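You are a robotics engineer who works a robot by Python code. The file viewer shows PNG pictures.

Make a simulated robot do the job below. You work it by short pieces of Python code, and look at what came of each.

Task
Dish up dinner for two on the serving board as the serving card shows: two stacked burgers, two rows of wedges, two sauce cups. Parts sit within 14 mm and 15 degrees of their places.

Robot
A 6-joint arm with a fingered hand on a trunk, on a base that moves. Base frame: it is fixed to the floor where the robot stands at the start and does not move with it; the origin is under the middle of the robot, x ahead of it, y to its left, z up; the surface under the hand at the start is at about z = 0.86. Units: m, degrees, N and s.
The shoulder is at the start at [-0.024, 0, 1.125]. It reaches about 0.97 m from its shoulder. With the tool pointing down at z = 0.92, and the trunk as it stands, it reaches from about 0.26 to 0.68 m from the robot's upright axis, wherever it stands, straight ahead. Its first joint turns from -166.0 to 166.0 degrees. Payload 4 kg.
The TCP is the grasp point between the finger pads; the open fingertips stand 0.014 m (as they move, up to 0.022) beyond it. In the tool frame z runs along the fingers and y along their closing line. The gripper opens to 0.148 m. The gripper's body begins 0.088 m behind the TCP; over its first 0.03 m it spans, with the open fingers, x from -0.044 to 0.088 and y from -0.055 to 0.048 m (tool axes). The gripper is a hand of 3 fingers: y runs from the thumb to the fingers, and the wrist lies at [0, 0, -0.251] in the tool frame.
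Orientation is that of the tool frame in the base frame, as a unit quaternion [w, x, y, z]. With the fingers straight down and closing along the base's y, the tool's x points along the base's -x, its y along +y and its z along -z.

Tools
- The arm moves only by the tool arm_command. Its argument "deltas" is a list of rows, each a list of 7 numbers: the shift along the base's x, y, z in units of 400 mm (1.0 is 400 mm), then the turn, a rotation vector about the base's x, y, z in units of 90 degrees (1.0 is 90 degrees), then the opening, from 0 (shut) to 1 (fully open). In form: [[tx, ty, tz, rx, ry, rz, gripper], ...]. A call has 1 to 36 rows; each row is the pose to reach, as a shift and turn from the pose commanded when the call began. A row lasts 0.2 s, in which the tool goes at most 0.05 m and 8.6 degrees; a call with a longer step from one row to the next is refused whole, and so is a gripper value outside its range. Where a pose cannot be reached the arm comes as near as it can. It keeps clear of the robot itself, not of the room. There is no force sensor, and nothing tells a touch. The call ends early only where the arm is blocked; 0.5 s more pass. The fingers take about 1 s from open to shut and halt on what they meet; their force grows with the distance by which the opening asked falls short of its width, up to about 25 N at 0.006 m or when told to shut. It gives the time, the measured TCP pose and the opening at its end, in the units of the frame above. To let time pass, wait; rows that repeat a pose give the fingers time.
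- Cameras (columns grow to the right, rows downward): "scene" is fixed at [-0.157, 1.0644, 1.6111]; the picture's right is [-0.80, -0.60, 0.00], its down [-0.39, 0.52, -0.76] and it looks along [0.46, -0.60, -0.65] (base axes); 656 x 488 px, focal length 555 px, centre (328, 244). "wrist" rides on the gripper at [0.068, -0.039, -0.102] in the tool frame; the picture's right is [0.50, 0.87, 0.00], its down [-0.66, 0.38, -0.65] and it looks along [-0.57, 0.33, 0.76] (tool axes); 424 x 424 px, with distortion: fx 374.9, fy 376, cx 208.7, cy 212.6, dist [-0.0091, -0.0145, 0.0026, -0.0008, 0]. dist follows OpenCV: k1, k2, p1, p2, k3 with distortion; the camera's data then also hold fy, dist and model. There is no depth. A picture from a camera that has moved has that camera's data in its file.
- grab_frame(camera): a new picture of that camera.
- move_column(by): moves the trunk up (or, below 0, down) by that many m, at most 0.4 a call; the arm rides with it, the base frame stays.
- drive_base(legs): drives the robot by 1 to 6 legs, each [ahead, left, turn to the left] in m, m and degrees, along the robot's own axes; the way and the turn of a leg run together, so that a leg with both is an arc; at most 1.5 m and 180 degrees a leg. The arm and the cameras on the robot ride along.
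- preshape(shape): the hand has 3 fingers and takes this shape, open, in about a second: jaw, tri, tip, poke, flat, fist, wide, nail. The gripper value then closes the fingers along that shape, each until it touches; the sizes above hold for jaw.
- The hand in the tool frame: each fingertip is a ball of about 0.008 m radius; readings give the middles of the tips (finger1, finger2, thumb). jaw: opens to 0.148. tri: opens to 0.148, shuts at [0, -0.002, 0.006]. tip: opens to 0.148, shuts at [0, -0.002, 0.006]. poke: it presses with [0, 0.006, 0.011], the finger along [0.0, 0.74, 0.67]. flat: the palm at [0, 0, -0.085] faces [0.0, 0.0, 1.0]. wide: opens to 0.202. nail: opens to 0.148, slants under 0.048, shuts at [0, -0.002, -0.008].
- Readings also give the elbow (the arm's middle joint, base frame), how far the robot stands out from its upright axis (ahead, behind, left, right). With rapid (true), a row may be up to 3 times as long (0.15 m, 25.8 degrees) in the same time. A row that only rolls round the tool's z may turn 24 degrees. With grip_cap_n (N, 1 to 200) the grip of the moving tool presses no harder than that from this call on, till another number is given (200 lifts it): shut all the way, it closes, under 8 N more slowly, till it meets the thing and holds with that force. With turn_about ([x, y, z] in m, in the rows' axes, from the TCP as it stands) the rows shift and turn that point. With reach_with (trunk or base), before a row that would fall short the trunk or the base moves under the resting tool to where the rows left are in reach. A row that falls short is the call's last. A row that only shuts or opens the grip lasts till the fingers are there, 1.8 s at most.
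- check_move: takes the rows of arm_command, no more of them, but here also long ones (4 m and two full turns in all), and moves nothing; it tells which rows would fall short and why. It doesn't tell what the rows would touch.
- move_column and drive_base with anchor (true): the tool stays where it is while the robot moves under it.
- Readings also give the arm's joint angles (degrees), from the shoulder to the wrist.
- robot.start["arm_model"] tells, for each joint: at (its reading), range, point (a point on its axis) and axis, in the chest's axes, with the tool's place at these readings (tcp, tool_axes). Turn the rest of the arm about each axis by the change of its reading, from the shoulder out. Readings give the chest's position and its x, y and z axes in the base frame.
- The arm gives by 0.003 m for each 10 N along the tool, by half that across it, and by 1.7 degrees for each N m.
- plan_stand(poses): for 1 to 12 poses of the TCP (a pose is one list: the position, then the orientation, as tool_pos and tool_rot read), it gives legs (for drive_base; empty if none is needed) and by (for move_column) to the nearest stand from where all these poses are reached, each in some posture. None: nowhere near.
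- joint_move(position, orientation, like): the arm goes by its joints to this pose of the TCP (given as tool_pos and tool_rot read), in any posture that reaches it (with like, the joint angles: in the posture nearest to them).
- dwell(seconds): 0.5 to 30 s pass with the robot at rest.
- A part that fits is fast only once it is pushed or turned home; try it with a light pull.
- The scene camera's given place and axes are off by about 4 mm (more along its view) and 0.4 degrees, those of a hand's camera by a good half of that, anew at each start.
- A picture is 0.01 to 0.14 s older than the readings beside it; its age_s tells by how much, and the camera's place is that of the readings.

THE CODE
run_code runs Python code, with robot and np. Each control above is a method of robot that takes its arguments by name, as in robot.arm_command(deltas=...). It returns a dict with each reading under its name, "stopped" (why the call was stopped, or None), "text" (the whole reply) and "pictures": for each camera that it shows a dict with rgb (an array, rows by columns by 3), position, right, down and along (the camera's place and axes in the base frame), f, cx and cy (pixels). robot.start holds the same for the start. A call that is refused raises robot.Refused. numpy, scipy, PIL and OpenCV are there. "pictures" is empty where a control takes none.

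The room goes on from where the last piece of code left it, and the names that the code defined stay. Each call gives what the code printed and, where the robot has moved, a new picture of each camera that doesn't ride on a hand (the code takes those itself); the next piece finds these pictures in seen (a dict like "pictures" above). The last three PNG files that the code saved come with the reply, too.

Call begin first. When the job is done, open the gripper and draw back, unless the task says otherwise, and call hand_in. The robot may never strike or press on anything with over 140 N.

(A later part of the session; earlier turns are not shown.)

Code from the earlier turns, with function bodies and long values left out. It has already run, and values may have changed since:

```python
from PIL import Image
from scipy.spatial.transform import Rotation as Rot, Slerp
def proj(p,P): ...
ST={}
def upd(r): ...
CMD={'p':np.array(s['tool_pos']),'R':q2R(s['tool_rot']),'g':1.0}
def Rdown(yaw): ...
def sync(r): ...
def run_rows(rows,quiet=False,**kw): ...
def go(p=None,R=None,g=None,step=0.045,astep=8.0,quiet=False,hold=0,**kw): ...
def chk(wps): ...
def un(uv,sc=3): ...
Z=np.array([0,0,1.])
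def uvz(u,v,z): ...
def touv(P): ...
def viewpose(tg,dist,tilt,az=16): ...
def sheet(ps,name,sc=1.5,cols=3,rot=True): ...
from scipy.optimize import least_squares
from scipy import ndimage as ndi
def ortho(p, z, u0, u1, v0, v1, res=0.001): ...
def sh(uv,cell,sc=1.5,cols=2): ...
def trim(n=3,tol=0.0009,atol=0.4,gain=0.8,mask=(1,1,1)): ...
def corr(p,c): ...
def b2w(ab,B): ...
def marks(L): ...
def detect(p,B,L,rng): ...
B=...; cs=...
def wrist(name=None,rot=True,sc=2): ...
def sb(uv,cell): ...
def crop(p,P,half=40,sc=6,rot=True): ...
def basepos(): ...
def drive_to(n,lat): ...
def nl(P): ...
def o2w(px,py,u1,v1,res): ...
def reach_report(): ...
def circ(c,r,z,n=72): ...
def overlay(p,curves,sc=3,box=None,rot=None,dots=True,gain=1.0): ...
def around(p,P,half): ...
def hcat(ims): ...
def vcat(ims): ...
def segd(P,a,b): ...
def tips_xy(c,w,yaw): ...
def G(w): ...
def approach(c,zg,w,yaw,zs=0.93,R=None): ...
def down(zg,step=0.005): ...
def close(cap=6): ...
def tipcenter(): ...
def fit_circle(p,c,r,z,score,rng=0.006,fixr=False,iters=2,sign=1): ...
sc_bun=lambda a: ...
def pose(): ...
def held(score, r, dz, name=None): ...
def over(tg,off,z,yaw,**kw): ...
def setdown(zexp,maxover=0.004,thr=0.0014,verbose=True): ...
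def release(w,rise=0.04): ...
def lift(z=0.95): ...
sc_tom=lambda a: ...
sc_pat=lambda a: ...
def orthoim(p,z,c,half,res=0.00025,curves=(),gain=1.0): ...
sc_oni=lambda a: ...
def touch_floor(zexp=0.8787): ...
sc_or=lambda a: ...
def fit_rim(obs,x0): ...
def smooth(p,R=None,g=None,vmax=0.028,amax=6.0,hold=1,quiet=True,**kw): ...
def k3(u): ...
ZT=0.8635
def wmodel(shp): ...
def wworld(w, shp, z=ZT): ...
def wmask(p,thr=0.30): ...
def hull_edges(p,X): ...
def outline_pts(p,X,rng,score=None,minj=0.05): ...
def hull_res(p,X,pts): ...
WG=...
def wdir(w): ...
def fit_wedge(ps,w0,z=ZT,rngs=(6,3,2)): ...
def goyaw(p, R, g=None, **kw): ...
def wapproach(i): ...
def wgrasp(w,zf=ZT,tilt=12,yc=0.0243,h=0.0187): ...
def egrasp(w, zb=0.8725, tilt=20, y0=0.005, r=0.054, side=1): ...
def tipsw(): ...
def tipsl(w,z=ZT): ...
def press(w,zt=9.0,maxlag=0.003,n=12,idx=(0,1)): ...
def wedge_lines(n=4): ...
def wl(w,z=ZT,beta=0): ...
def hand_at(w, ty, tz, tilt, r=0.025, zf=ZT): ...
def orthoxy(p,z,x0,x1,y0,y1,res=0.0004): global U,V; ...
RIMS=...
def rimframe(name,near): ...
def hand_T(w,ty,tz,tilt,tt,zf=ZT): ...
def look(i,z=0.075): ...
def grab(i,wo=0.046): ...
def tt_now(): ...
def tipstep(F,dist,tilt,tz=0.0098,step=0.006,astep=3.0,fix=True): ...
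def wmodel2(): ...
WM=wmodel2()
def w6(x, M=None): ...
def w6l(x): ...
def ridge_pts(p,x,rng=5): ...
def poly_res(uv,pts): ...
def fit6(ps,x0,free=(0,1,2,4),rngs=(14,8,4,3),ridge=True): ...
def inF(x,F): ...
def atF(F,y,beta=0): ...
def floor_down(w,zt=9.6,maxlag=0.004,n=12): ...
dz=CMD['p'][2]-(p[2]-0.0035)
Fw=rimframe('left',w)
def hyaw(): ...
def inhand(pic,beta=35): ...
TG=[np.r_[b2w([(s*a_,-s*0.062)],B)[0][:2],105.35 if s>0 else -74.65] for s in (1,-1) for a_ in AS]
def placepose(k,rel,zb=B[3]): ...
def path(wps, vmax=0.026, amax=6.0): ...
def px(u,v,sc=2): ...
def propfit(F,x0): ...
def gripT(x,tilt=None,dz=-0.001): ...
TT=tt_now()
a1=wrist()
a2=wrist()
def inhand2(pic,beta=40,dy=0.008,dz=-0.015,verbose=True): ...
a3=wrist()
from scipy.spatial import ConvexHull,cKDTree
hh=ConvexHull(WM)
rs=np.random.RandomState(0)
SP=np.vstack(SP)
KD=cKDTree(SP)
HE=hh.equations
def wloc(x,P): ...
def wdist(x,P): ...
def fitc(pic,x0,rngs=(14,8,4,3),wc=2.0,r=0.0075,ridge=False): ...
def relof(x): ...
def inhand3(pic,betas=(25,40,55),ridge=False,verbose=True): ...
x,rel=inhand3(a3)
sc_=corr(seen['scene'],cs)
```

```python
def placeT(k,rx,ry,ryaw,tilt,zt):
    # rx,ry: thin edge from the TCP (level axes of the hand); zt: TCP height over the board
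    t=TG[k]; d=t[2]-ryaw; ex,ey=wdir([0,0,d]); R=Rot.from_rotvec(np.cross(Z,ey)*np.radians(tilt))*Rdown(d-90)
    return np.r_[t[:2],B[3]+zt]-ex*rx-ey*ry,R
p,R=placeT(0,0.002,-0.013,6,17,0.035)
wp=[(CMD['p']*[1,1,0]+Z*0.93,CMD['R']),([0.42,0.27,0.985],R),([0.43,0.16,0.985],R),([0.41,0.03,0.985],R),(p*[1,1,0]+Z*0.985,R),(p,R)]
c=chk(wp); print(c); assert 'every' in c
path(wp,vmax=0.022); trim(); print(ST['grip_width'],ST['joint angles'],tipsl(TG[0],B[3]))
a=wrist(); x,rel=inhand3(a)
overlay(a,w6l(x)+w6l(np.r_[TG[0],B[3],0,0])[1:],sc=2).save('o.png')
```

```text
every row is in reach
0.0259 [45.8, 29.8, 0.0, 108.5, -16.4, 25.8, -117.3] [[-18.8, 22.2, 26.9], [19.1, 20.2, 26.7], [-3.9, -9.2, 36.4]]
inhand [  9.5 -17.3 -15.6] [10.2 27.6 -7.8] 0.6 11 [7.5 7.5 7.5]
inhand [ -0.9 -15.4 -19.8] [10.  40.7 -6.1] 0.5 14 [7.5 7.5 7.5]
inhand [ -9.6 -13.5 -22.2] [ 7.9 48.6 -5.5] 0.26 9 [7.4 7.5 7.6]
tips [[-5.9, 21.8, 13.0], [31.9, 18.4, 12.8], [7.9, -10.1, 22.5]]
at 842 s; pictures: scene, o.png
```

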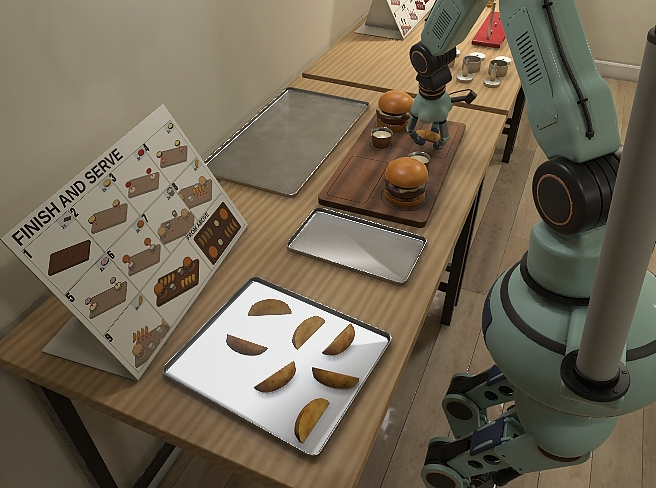

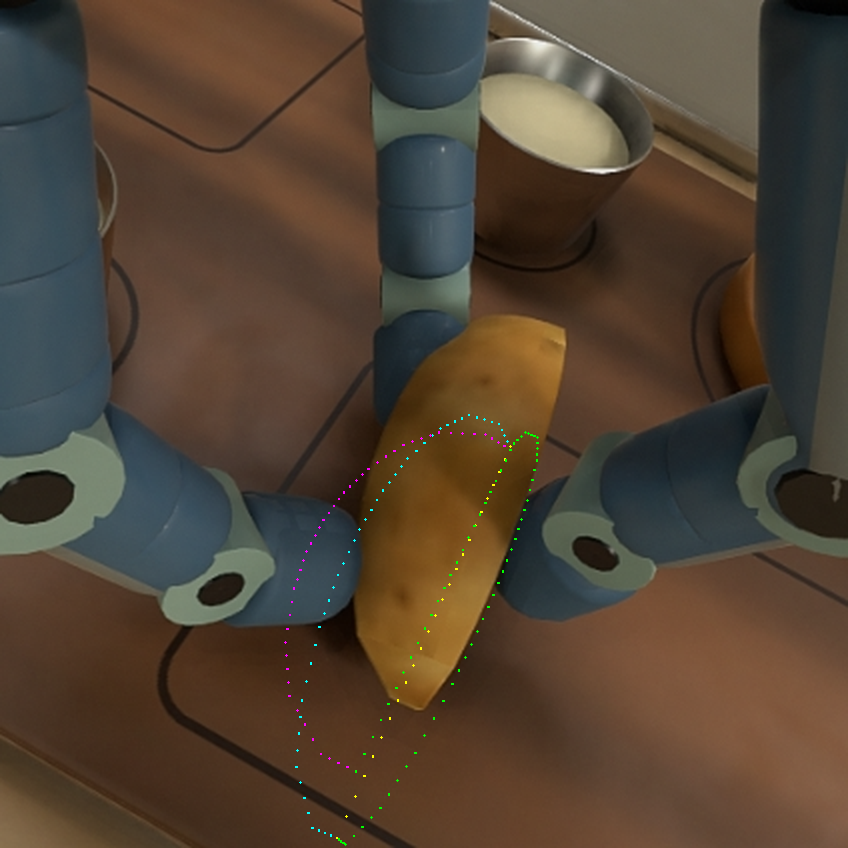

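```python
import cv2
def wseg(pic,seed,thr=0.52):
    c=ndi.gaussian_filter(pic['rgb'].astype(float),(0.6,0.6,0)); s=(c[...,1]-c[...,2])/(c[...,1]+6)
    m=(s>thr)&(c[...,0]>25); m=ndi.binary_opening(m,iterations=2); lab,n=ndi.label(m)
    uv=proj(pic,np.array(seed).reshape(-1,3)).reshape(-1,2).round().astype(int).clip(0,423); ls=lab[uv[:,1],uv[:,0]]; ls=ls[ls>0]
    m=ndi.binary_fill_holes(lab==np.bincount(ls).argmax())
    cn=max(cv2.findContours(m.astype(np.uint8),cv2.RETR_EXTERNAL,cv2.CHAIN_APPROX_NONE)[0],key=len)[:,0,:].astype(float)[::4]
    fing=ndi.binary_dilation(c[...,2]>c[...,0]*0.85,iterations=4)&ndi.binary_dilation((c[...,2]>c[...,0]*0.85)&(c.max(2)<110),iterations=4)
    occ=fing[cn[:,1].astype(int),cn[:,0].astype(int)]|(cn.min(1)<2)|(cn.max(1)>421)
    return cn,occ
def sd(pic,P,q):
    uv=proj(pic,P); h=ConvexHull(uv).equations; return (q@h[:,:2].T+h[:,2]).max(1)
def fitm(pic,x0,contact=True,free=(0,1,2,3,4,5),wc=3.0,thr=0.52,seed=None):
    x=np.array(x0,float); free=list(free); T=tipsw(); sc=np.array([0.001,0.001,1,0.001,1,1])
    q,occ=wseg(pic,w6(x,SP[::500]) if seed is None else seed,thr)
    def res(y):
        xx=x.copy(); xx[free]=y; d=sd(pic,w6(xx),q)+0.4; d=np.where(occ,np.maximum(d,0),d)
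        return np.r_[d,wc*1000*(wdist(xx,T)-0.0075)] if contact else d
    f=least_squares(res,x[free],loss='soft_l1',f_scale=1.0,x_scale=sc[free]); x[free]=f.x
    return x,round(float(np.mean(np.abs(f.fun))),2),q,occ
def inhand4(pic,betas=(20,35,50),thr=0.52):
    T=tipsw(); d=hyaw(); ey=wdir([0,0,d])[1]; th=T[2]; best=None
    for b_ in betas:
        fa=np.radians(b_+48); s=0.015
        x0=np.r_[(th+ey*(0.0075*np.sin(fa)-s*np.cos(fa)))[:2],d,th[2]-s*np.sin(fa)-0.0075*np.cos(fa),b_,0]
        x,e,q,occ=fitm(pic,x0,thr=thr); rel=relof(x)
        print('inhand',np.round(rel[:3]*1000,1),np.round(rel[3:],1),e,np.round(wdist(x,T)*1000,1))
        if best is None or e<best[2]: best=(x,rel,e)
    print('tips',tipsl(best[0][:3],best[0][3]))
    return best[:2]
x,rel=inhand4(a)
overlay(a,w6l(x),sc=3,box=(60,0,320,300)).save('o.png')
```

```text
inhand [  9.8 -13.8 -10.8] [ 9.3 23.2 -2.8] 5.11 [ 7.4  7.5 10.4]
inhand [  9.8 -13.8 -10.8] [ 9.3 23.2 -2.8] 5.11 [ 7.4  7.5 10.4]
inhand [  9.9 -10.6 -15.3] [12.3 39.7 -8.4] 5.5 [ 7.6  8.  10.1]
tips [[-24.4, 25.3, 1.7], [13.3, 21.0, 1.4], [-11.4, -6.9, 11.2]]
at 842 s; pictures: o.png
```

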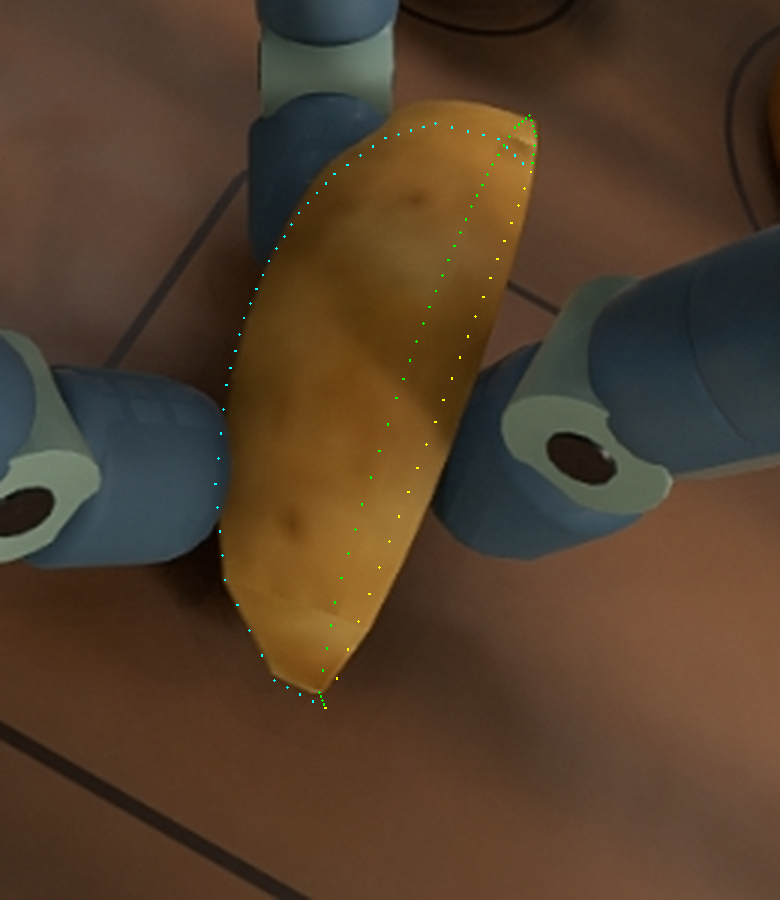

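```python
p,R=placeT(0,0.007,-0.012,11,17,0.026); go(p,R,step=0.005,quiet=True,hold=1); trim(); print(tipsl(TG[0],B[3]))
go(p-Z*0.008,step=0.003,quiet=True,hold=1); print(tipsl(TG[0],B[3]))
a1=wrist()
ps=[a1]
for w in (0.031,0.037,0.044,0.052):
    go(g=G(w),quiet=True,hold=1); print(w,ST['grip_width'],tipsl(TG[0],B[3])); ps.append(wrist())
tg=w6l(np.r_[TG[0],B[3],0,0])[1:]
hcat([overlay(q,tg,sc=2,box=(80,0,300,300)) for q in ps[1:]]).save('o.png')
```

```text
[[-20.7, 22.9, 17.0], [16.8, 17.5, 16.5], [-8.7, -9.6, 26.5]]
[[-17.4, 23.7, 8.9], [16.5, 17.6, 8.8], [-5.7, -7.4, 17.9]]
0.031 0.032 [[-21.6, 25.6, 9.9], [17.6, 18.3, 9.8], [-6.6, -10.3, 20.5]]
0.037 0.0387 [[-24.3, 30.3, 9.8], [23.3, 20.6, 9.8], [-7.9, -11.9, 21.2]]
0.044 0.0447 [[-26.3, 29.8, 10.3], [24.7, 20.6, 10.2], [-8.0, -15.5, 23.5]]
0.052 0.0549 [[-31.0, 34.2, 9.5], [30.9, 23.1, 9.9], [-10.0, -19.8, 25.4]]
at 850 s; pictures: scene, o.png
```

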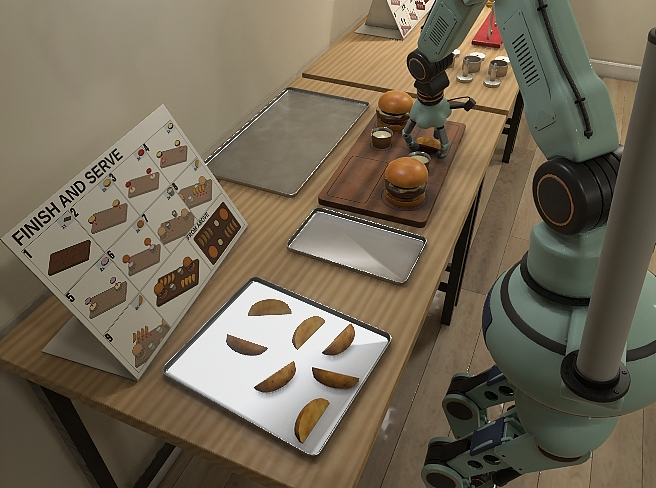

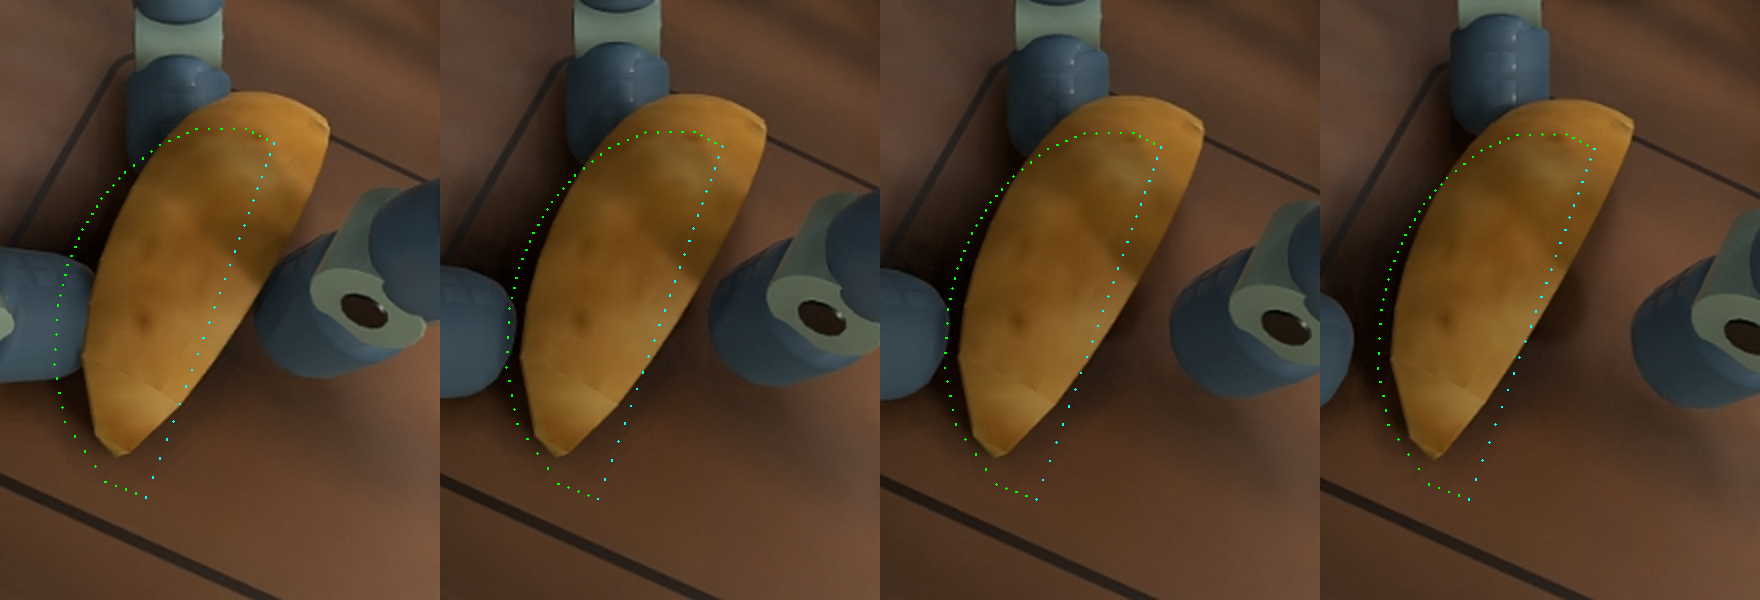

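```python
sc_=corr(seen['scene'],cs)
a=wrist()
hcat([overlay(a,[],sc=2),overlay(sc_,[],sc=12,box=(395,110,465,180))]).save('o.png')
```

```text
at 850 s; pictures: o.png
```

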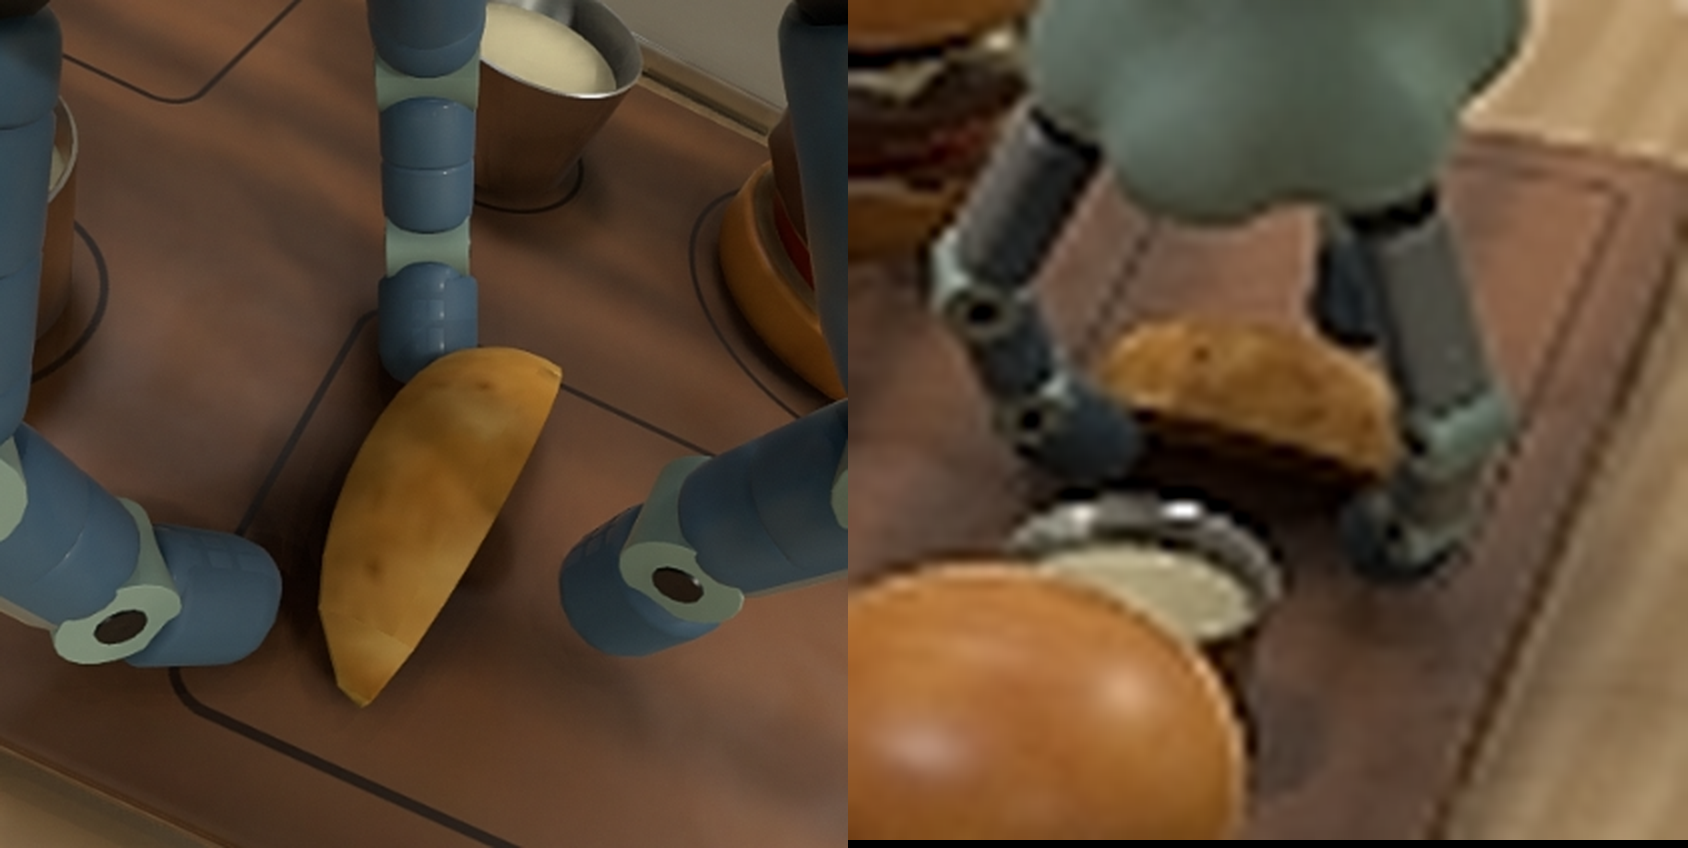

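```python
ex,ey=wdir(TG[0]); ps=[]
for k in range(3):
    go(CMD['p']+ex*0.002+ey*0.003,g=G(0.056+0.004*k),step=0.002,quiet=True,hold=1); print(tipsl(TG[0],B[3])); ps.append(wrist())
hcat([overlay(q,tg,sc=2,box=(80,0,340,300)) for q in ps]).save('o.png')
```

```text
[[-31.4, 35.2, 9.9], [33.2, 24.3, 10.0], [-8.4, -21.3, 26.5]]
[[-28.3, 41.5, 11.0], [35.6, 28.4, 10.0], [-7.2, -18.4, 27.5]]
[[-29.1, 45.7, 10.6], [39.1, 31.7, 9.9], [-5.0, -19.1, 27.9]]
at 853 s; pictures: scene, o.png
```

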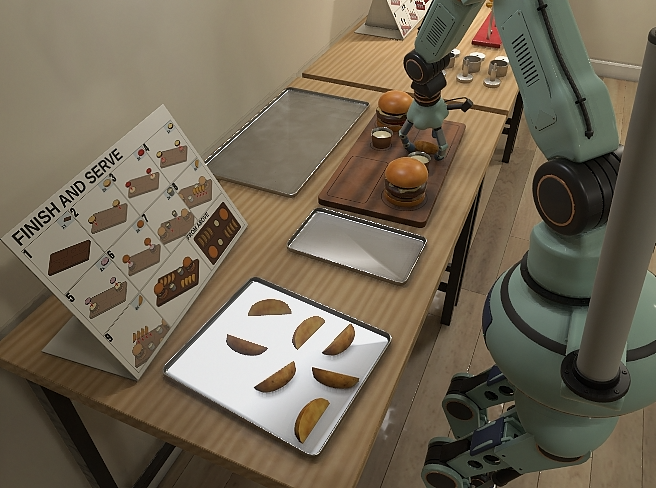

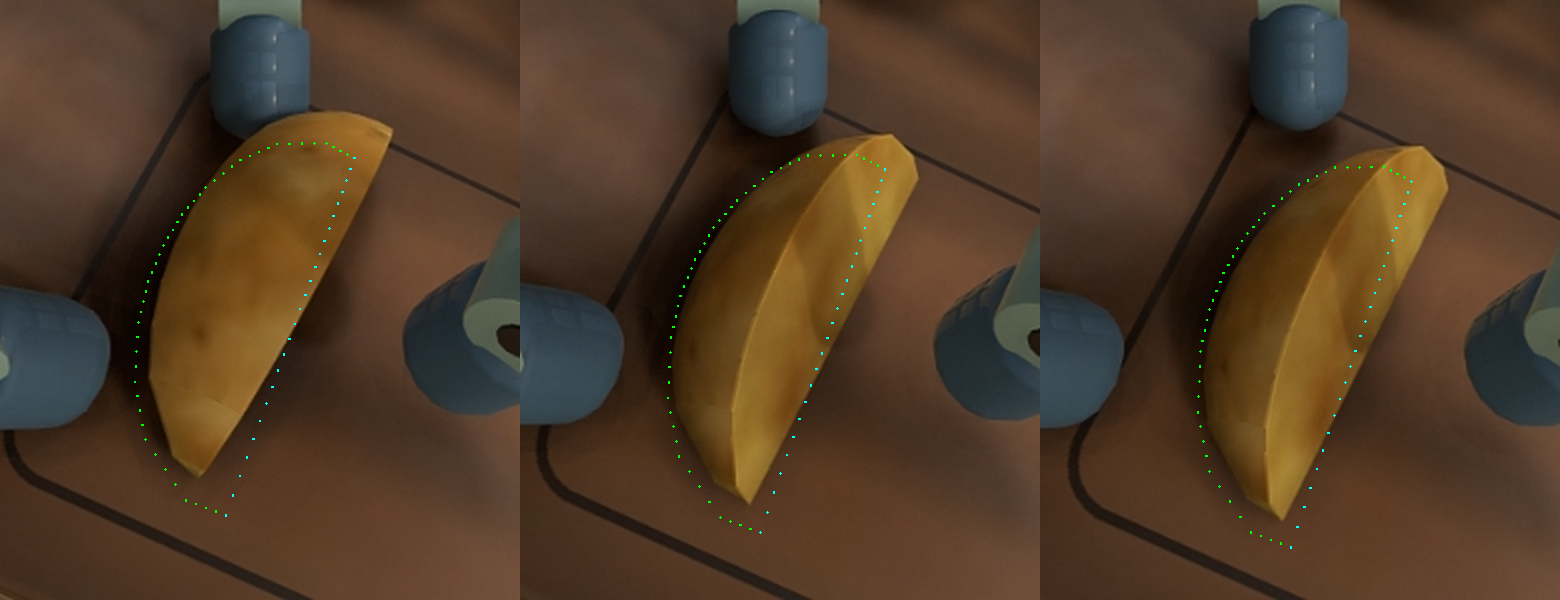

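```python
def onboard(pic,k,x0=None,thr=0.58):
    x0=np.r_[TG[k],B[3],0,0] if x0 is None else x0
    x,e,q,occ=fitm(pic,x0,contact=False,free=(0,1,2),thr=thr)
    ex,ey=wdir(TG[k]); d=np.r_[x[:2]-TG[k][:2],0]; print('wedge',k,'dx %.1f dy %.1f yaw %.1f'%(d@ex*1000,d@ey*1000,x[2]-TG[k][2]),'err',e); return x,q
a=ps[-1]
for thr in (0.52,0.58,0.64): x,q=onboard(a,0,thr=thr)
c=ndi.gaussian_filter(a['rgb'].astype(float),(0.6,0.6,0)); s=(c[...,1]-c[...,2])/(c[...,1]+6); s2=(c[...,1]-c[...,2])/(c[...,0]-c[...,2]+6)
hcat([overlay(a,w6l(x),sc=2),Image.fromarray((s.clip(0,1)*255).astype(np.uint8)).convert('RGB').resize((848,848)).rotate(180)]).save('o.png')
```

```text
wedge 0 dx 2.5 dy -2.5 yaw -8.1 err 1.33
wedge 0 dx 7.0 dy -0.7 yaw -2.7 err 11.8
wedge 0 dx -5.6 dy -7.4 yaw -18.3 err 6.77
code121:7: RuntimeWarning: divide by zero encountered in divide
  c=ndi.gaussian_filter(a['rgb'].astype(float),(0.6,0.6,0)); s=(c[...,1]-c[...,2])/(c[...,1]+6); s2=(c[...,1]-c[...,2])/(c[...,0]-c[...,2]+6)
at 853 s; pictures: o.png
```

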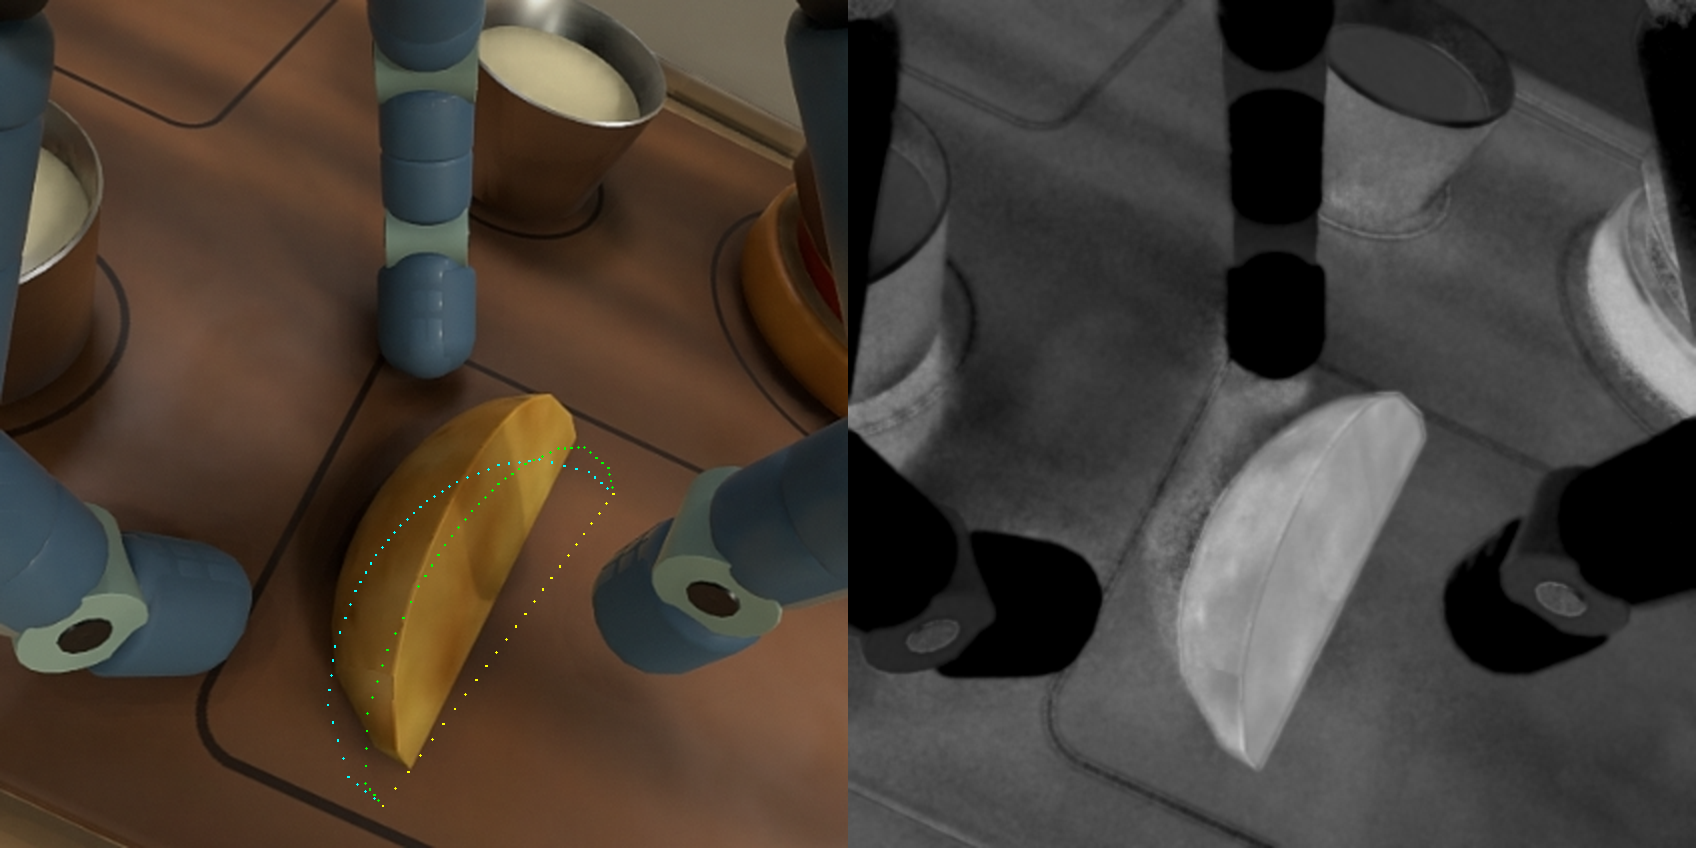

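```python
def lvl(w,zf,tz=0.0105): return hand_T(w[:3],-0.004,tz,0,[0,-0.024,0.006],zf=zf)
def nudge(k,x,wo=0.046):
    p,R=lvl(x,B[3]); go(p+Z*0.004,R,g=G(wo),step=0.008,astep=5,quiet=True,hold=1); go(p,quiet=True,hold=1); trim()
    for w in (0.036,0.029): go(g=G(w),quiet=True,hold=1,grip_cap_n=6)
    print(ST['grip_width'],tipsl(x[:3],B[3]))
    x1,q=onboard(wrist(),k,x,thr=0.5)
    # rigid move that takes x1 to the target
    dR=Rot.from_euler('z',TG[k][2]-x1[2],degrees=True); c=np.r_[x1[:2],0]; t=np.r_[TG[k][:2],0]
    go(dR.apply(CMD['p']-c)+t,dR*CMD['R'],step=0.003,astep=3,quiet=True,hold=1); trim(mask=(1,1,0),n=2)
    go(g=G(0.036),quiet=True,hold=1); go(g=G(wo),quiet=True,hold=1)
    a=wrist(); x2,q=onboard(a,k,thr=0.5); return a,x2
x,q=onboard(a,0,thr=0.5)
a,x=nudge(0,x)
overlay(a,w6l(np.r_[TG[0],B[3],0,0]),sc=2).save('o.png')
```

```text
wedge 0 dx 2.7 dy -2.6 yaw -7.7 err 1.29
0.0303 [[-16.7, 31.0, 11.7], [17.1, 29.5, 10.9], [0.5, -1.1, 11.7]]
wedge 0 dx 1.7 dy -1.9 yaw -5.2 err 2.54
wedge 0 dx 0.8 dy -1.8 yaw -0.5 err 1.08
at 861 s; pictures: scene, o.png
```

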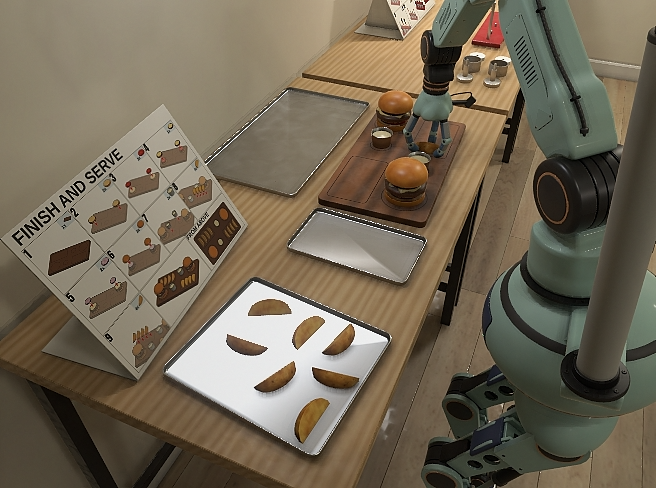

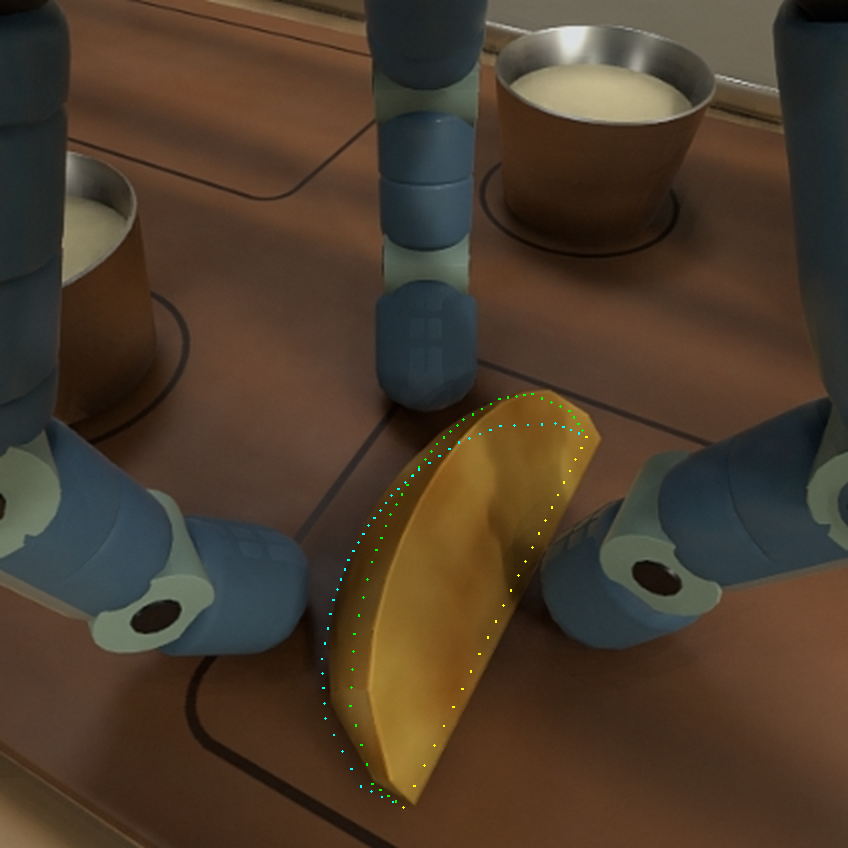

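```python
def leave():
    go(CMD['p']+[0,0,0.03],step=0.01,quiet=True); go(CMD['p']*[1,1,0]+Z*1.03,step=0.035,quiet=True)
def look2(i,wo=0.075,z=0.05):
    w=WG[i]; p,R=hand_T(w,-0.004,0.010,0,[0,-0.024,0.006])
    c=chk([(p+Z*0.11,R),(p,R)]); assert 'every' in c,c
    goyaw(p*[1,1,0]+Z*max(CMD['p'][2],p[2]+0.08),R,G(wo)); go(p+Z*z,quiet=True,hold=1,step=0.03); trim()
    a=wrist(); w,e,n=fit_wedge([a],WG[i],rngs=(14,8,3,2)); print('wedge',WG[i],'->',w,e,n)
    WG[i]=w; return a
def rimpts(name):
    P,a_=RIMS[name]; ex=wdir([0,0,a_])[0]; return [np.r_[P,0.874]+ex*t for t in np.arange(-0.3,0.3,0.004)]
leave()
WG[1]=np.array([0.326,0.659,99.])
a=look2(1)
overlay(a,w6l(np.r_[WG[1],ZT,0,0])+[rimpts('left')+rimpts('far')],sc=2).save('o.png')
```

```text
wedge [ 0.326  0.659 99.   ] -> [  0.3248   0.6617 104.8071] 0.65 53
at 869 s; pictures: scene, o.png
```

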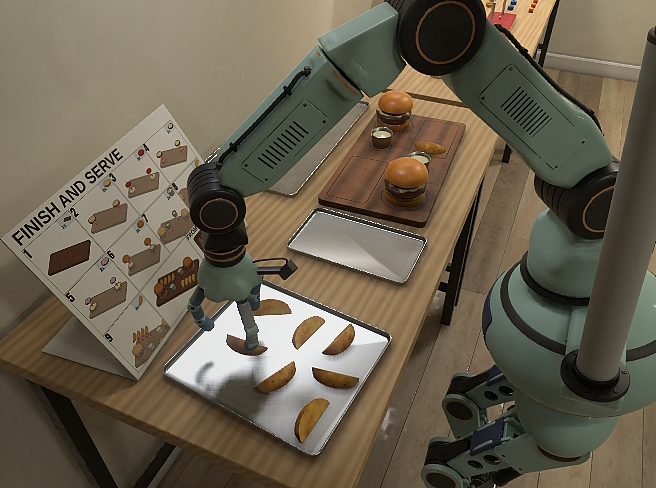

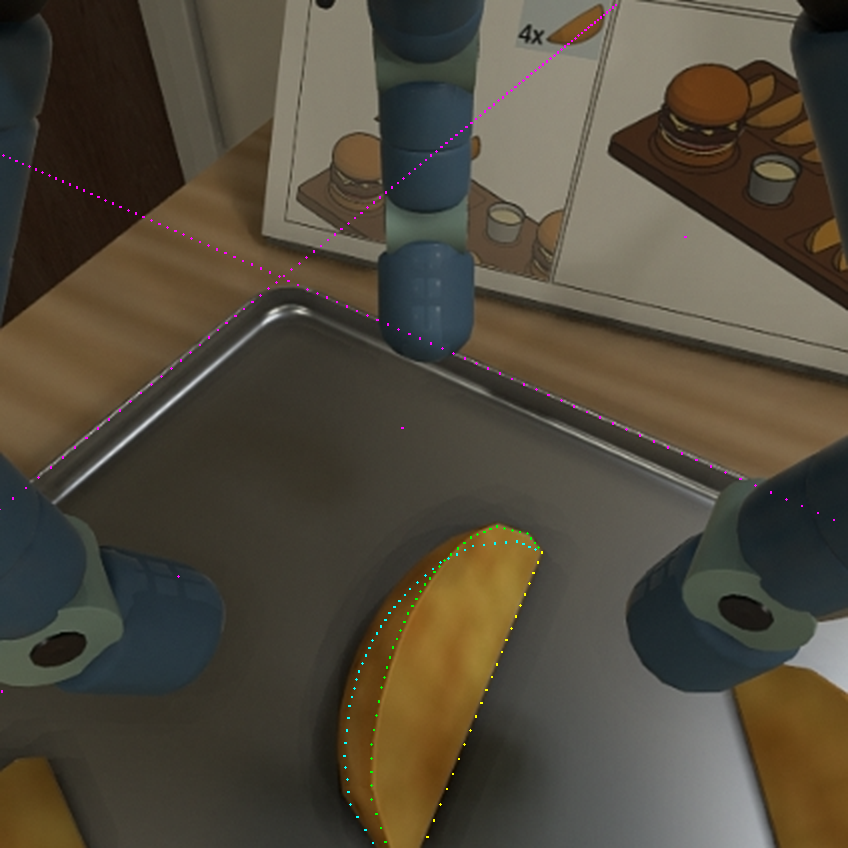

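```python
def flatfit(w0,z=ZT):
    a=wrist(); w,e,n=fit_wedge([a],w0[:3],z,rngs=(14,8,3,2)); return a,w,e
def drag(i,wps,wo=0.046):
    w=WG[i]; p,R=lvl(w,ZT,0.0108)
    go(p+Z*0.03,R,g=G(wo),quiet=True); go(p,step=0.008,quiet=True,hold=1); trim()
    for wd in (0.036,0.029): go(g=G(wd),quiet=True,hold=1,grip_cap_n=6)
    print('held',ST['grip_width'],tipsl(w))
    path([lvl(q,ZT,0.0108) for q in wps],vmax=0.012,amax=6); trim(n=2)
    print('dragged',ST['grip_width'],tipsl(wps[-1]))
    go(g=G(0.036),quiet=True,hold=1); go(g=G(0.043),quiet=True,hold=1)
    a,w,e=flatfit(wps[-1]); WG[i]=w; print('now',w,e); return a
def tipup(i,rim,tilt_end=-40):
    global TT,dz,Fw
    w=WG[i]; Fw=rimframe(rim,w); ex,ey=wdir(Fw); d0=-(w[:2]-Fw[:2])@ey[:2]; print('from rim',d0,'yaw',w[2]-Fw[2]); assert d0>0.049
    p,R=lvl(w,ZT,0.0108); go(p,R,step=0.004,astep=4,quiet=True,hold=1); trim()
    floor_down(w)
    for wd in (0.033,0.028,0.024): go(g=G(wd),quiet=True,hold=1,grip_cap_n=12)
    print('squeezed',ST['grip_width'],tipsl(w))
    TT=tt_now(); th=CMD['p']+CMD['R'].apply(TT); dz=th[2]-ZT-0.009; d1=-(th[:2]-Fw[:2])@ey[:2]; print('dz',dz,'thumb',d1)
    Fy=Fw.copy(); Fy[2]=w[2]; Fy[:2]=th[:2]+wdir(w)[1][:2]*d1
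    for tl,dd in ((-8,0),(-16,0.001),(-24,0.003)): tipstep(Fy,d1-dd,tl,tz=0.009+dz,fix=False)
    a=wrist(); x,e,n=fit6([a],np.r_[w,ZT,22,0]+np.r_[ey[:2]*0.006,0,0,0,0],free=(0,1,2),ridge=False); x,e,n=fit6([a],x,rngs=(8,4,3)); print('tipped',inF(x,Fw),e,n)
    return a,x
st=atF(rimframe('left',[0.305,0.785]),-0.055)[:3]; print(st)
a=drag(1,[st])
a,x=tipup(1,'left')
overlay(a,w6l(x)+[rimpts('left')],sc=2).save('o.png')
```

```text
[ 0.3111  0.7306 96.4   ]
held 0.0308 [[-14.2, 31.6, 11.3], [18.1, 31.8, 11.4], [1.7, 0.1, 11.4]]
dragged 0.0299 [[-16.4, 31.7, 11.3], [16.8, 30.1, 11.1], [-0.4, -1.3, 10.8]]
now [ 0.3101  0.7288 97.7076] 0.55
from rim 0.056626559066412285 yaw 1.3075974784652686
floor 6 0.0044 [[-25.5, 35.1, 9.4], [25.2, 35.4, 9.1], [-0.5, -9.6, 9.2]]
squeezed 0.0357 [[-19.8, 29.1, 9.5], [15.0, 29.3, 8.5], [-1.2, -4.1, 9.2]]
dz -0.004199999999999973 thumb 0.06012564763900733
step 0.06012564763900733 -8 0.0334 [[-16.7, -26.6, 14.1], [16.3, -26.6, 14.5], [0.2, -58.5, 8.2]]
step 0.05912564763900733 -16 0.0331 [[-15.3, -27.3, 17.8], [17.7, -27.3, 18.1], [0.8, -58.9, 9.6]]
step 0.05712564763900733 -24 0.0329 [[-17.0, -27.1, 20.8], [16.0, -27.1, 20.9], [-0.2, -55.9, 9.2]]
tipped x -0.1 y -47.9 yaw 2.4 z 0.0 beta 27.9 roll 0.0 0.43 54
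at 891 s; pictures: scene, o.png
```

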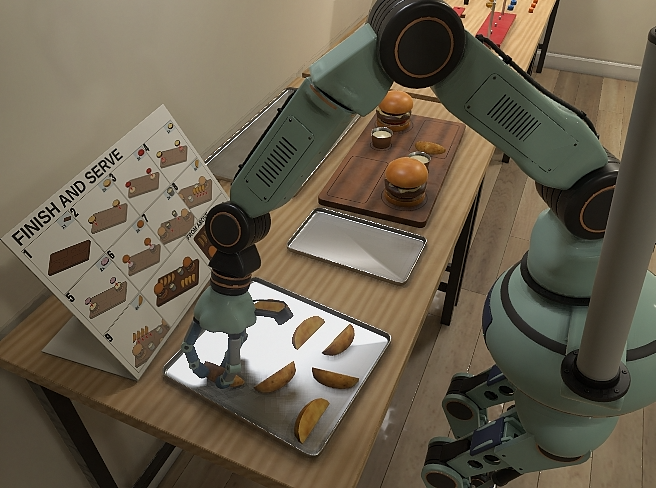

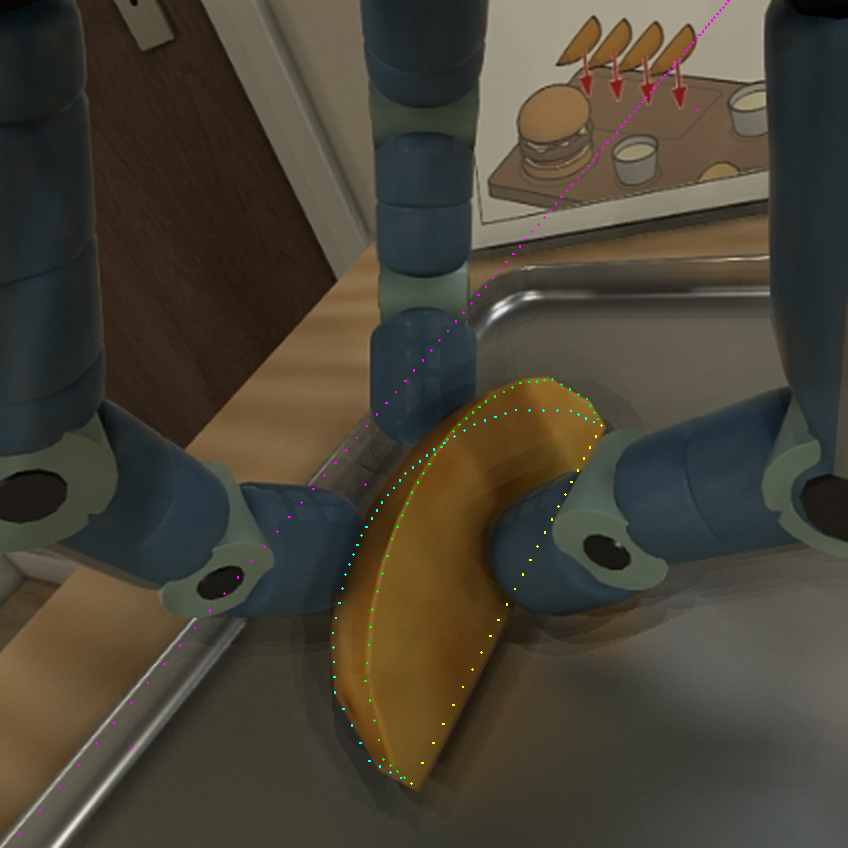

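```python
def prop(x,rim,dend=0.0225):
    global TT,dz
    F=Fw.copy(); F[2]-=np.clip((x[2]-Fw[2]+180)%360-180-((hyaw()-Fw[2]+180)%360-180),-8,8)
    dz=max(dz,-0.002)
    for dd,tl in ((0.044,-28),(0.035,-34),(0.029,-37),(dend,-38)): tipstep(F,dd,tl,tz=0.009+dz,fix=False)
    go(g=G(0.036),quiet=True,hold=1); go(CMD['p']+[0,0,0.002],g=G(0.044),quiet=True,hold=1); go(CMD['p']+[0,0,0.003],g=G(0.052),quiet=True,hold=1)
    a1=wrist(); TT=tt_now()
    tipstep(Fw,0.032,-5,tz=0.017,fix=True,astep=6); a2=wrist()
    x,e,n=fit6([a1,a2],atF(Fw,-0.016,28),free=(0,1,2),ridge=False); x,e,n=fit6([a1,a2],x,free=(0,1,2,3,4),rngs=(8,4,3)); print('prop',inF(x,Fw),e,n)
    hcat([overlay(q,w6l(x)+[rimpts(rim)],sc=2) for q in (a1,a2)]).save('o.png')
    return x
x=prop(x,'left')
```

```text
step 0.044 -28 0.0328 [[-16.2, -14.2, 23.8], [16.8, -14.3, 24.3], [0.3, -42.2, 10.2]]
step 0.035 -34 0.0319 [[-17.7, -7.3, 26.5], [14.0, -7.5, 27.1], [-2.5, -33.0, 8.8]]
step 0.029 -37 0.0318 [[-15.6, -3.8, 29.1], [15.6, -3.4, 29.2], [-0.9, -28.0, 9.7]]
step 0.0225 -38 0.0312 [[-14.6, 1.3, 31.3], [16.1, 2.7, 30.5], [-0.3, -21.5, 10.4]]
step 0.032 -5 0.0515 [[-30.4, 18.8, 20.4], [28.4, 19.0, 21.4], [-0.6, -31.1, 16.3]]
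prop x -2.7 y -17.6 yaw 0.7 z 2.5 beta 30.7 roll 0.0 0.63 129
at 899 s; pictures: scene, o.png
```

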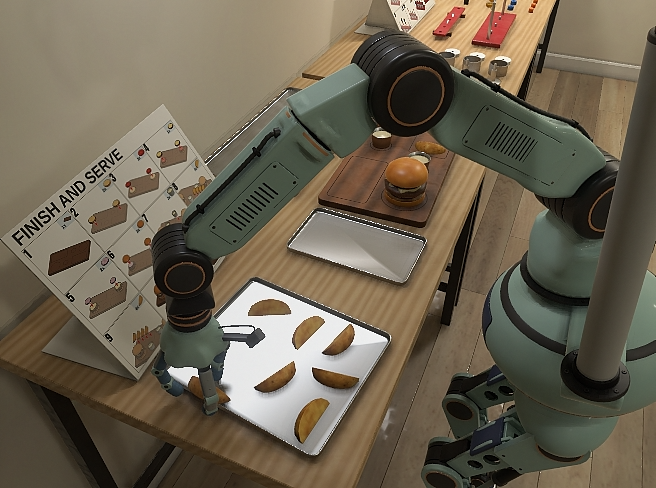

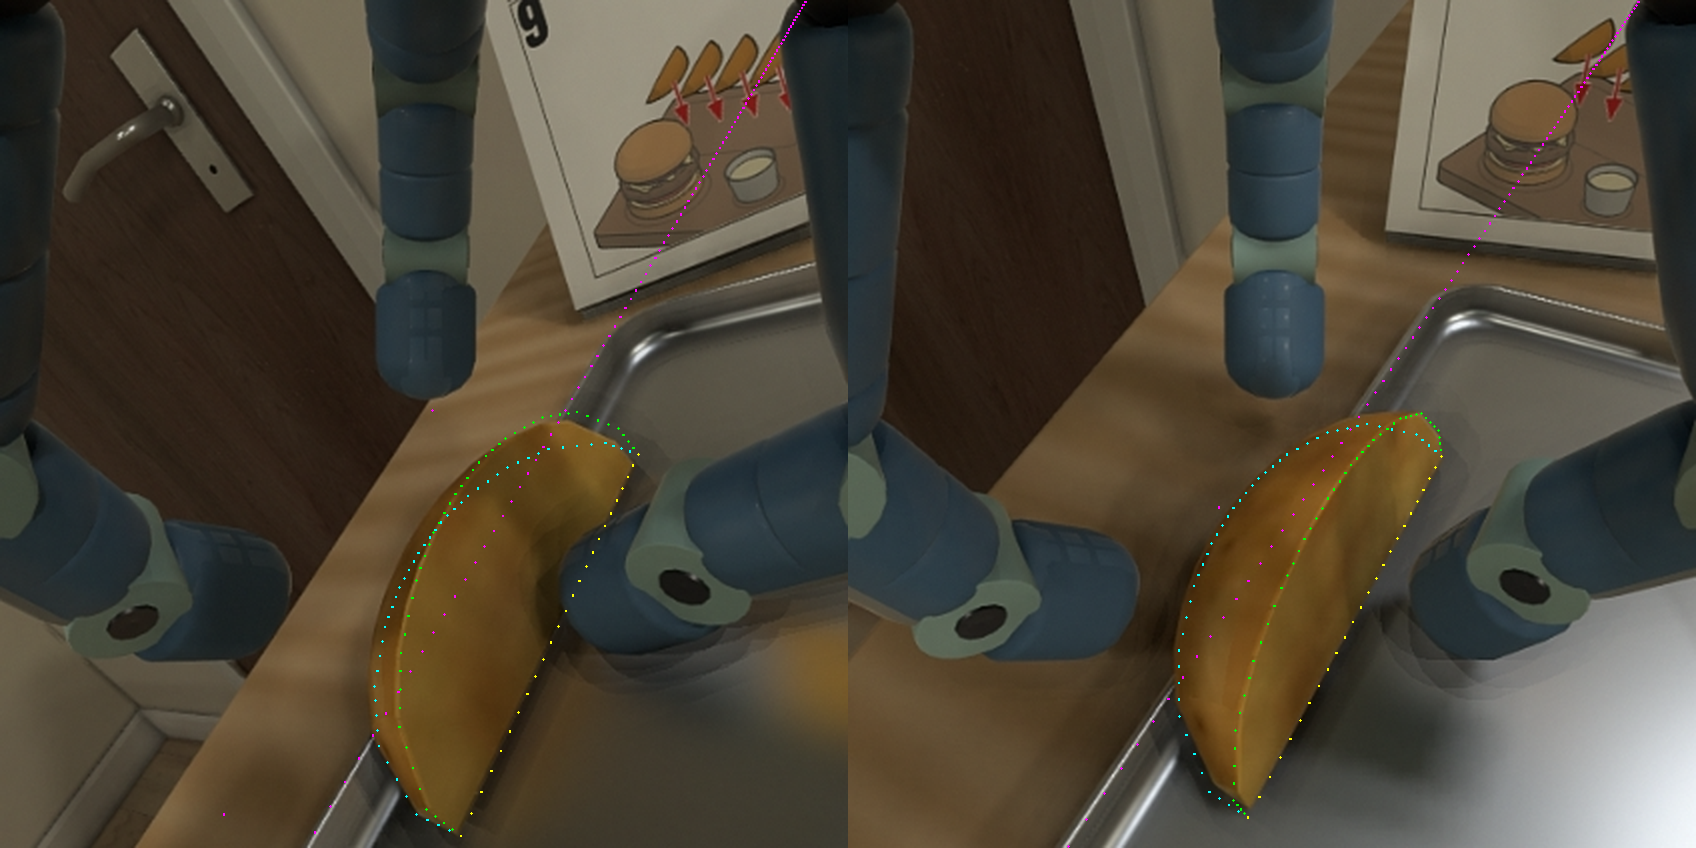

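```python
def cradle(x,tilt=14,below=0.0045,wf=0.028):
    Fx=x[:3].copy(); be=np.radians(x[4]-3); ze=0.028*np.sin(be)+0.001; zf=ze-below
    tz=zf+0.0345*np.sin(np.radians(tilt))
    p,R=hand_T(Fx,-0.0035,tz,tilt,[0,-0.0235,0.005]); go(p,R,step=0.006,astep=6,quiet=True,hold=1); trim(); print('open',tipsl(Fx))
    for w in (0.042,0.035,0.031,wf):
        go(g=G(w),quiet=True,hold=1,grip_cap_n=8); print(w,ST['grip_width'],tipsl(Fx))
    a1=wrist()
    go(CMD['p']+[0,0,0.020],step=0.004,quiet=True,hold=1); print(ST['grip_width'],tipsl(Fx))
    a2=wrist()
    smooth(CMD['p']-wdir(Fx)[1]*0.05+Z*0.015,vmax=0.02); print(ST['grip_width'],ST['fingertips'])
    a3=wrist()
    hcat([overlay(q,[],sc=2,box=(60,0,320,300)) for q in (a1,a2,a3)]).save('o.png'); return a3
a=cradle(x)
```

```text
open [[-29.7, 35.7, 5.6], [29.9, 36.0, 5.9], [0.6, -12.8, 17.5]]
0.042 0.0426 [[-23.7, 34.0, 6.6], [25.9, 33.7, 6.0], [0.1, -8.4, 16.0]]
0.035 0.0335 [[-20.0, 31.5, 6.9], [22.1, 31.1, 6.7], [0.8, -3.3, 14.9]]
0.031 0.0281 [[-11.4, 29.5, 11.0], [12.6, 30.0, 10.2], [0.3, 5.1, 16.1]]
0.028 0.0287 [[-18.3, 31.3, 6.7], [19.8, 30.6, 6.6], [0.5, -1.4, 15.1]]
0.0288 [[-19.4, 29.8, 27.9], [18.7, 29.2, 27.8], [-0.6, -2.8, 36.3]]
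0.0288 [[0.0189, 0.0113, 0.0057], [-0.0192, 0.0109, 0.006], [-0.0001, -0.0223, 0.0054]]
at 908 s; pictures: scene, o.png
```

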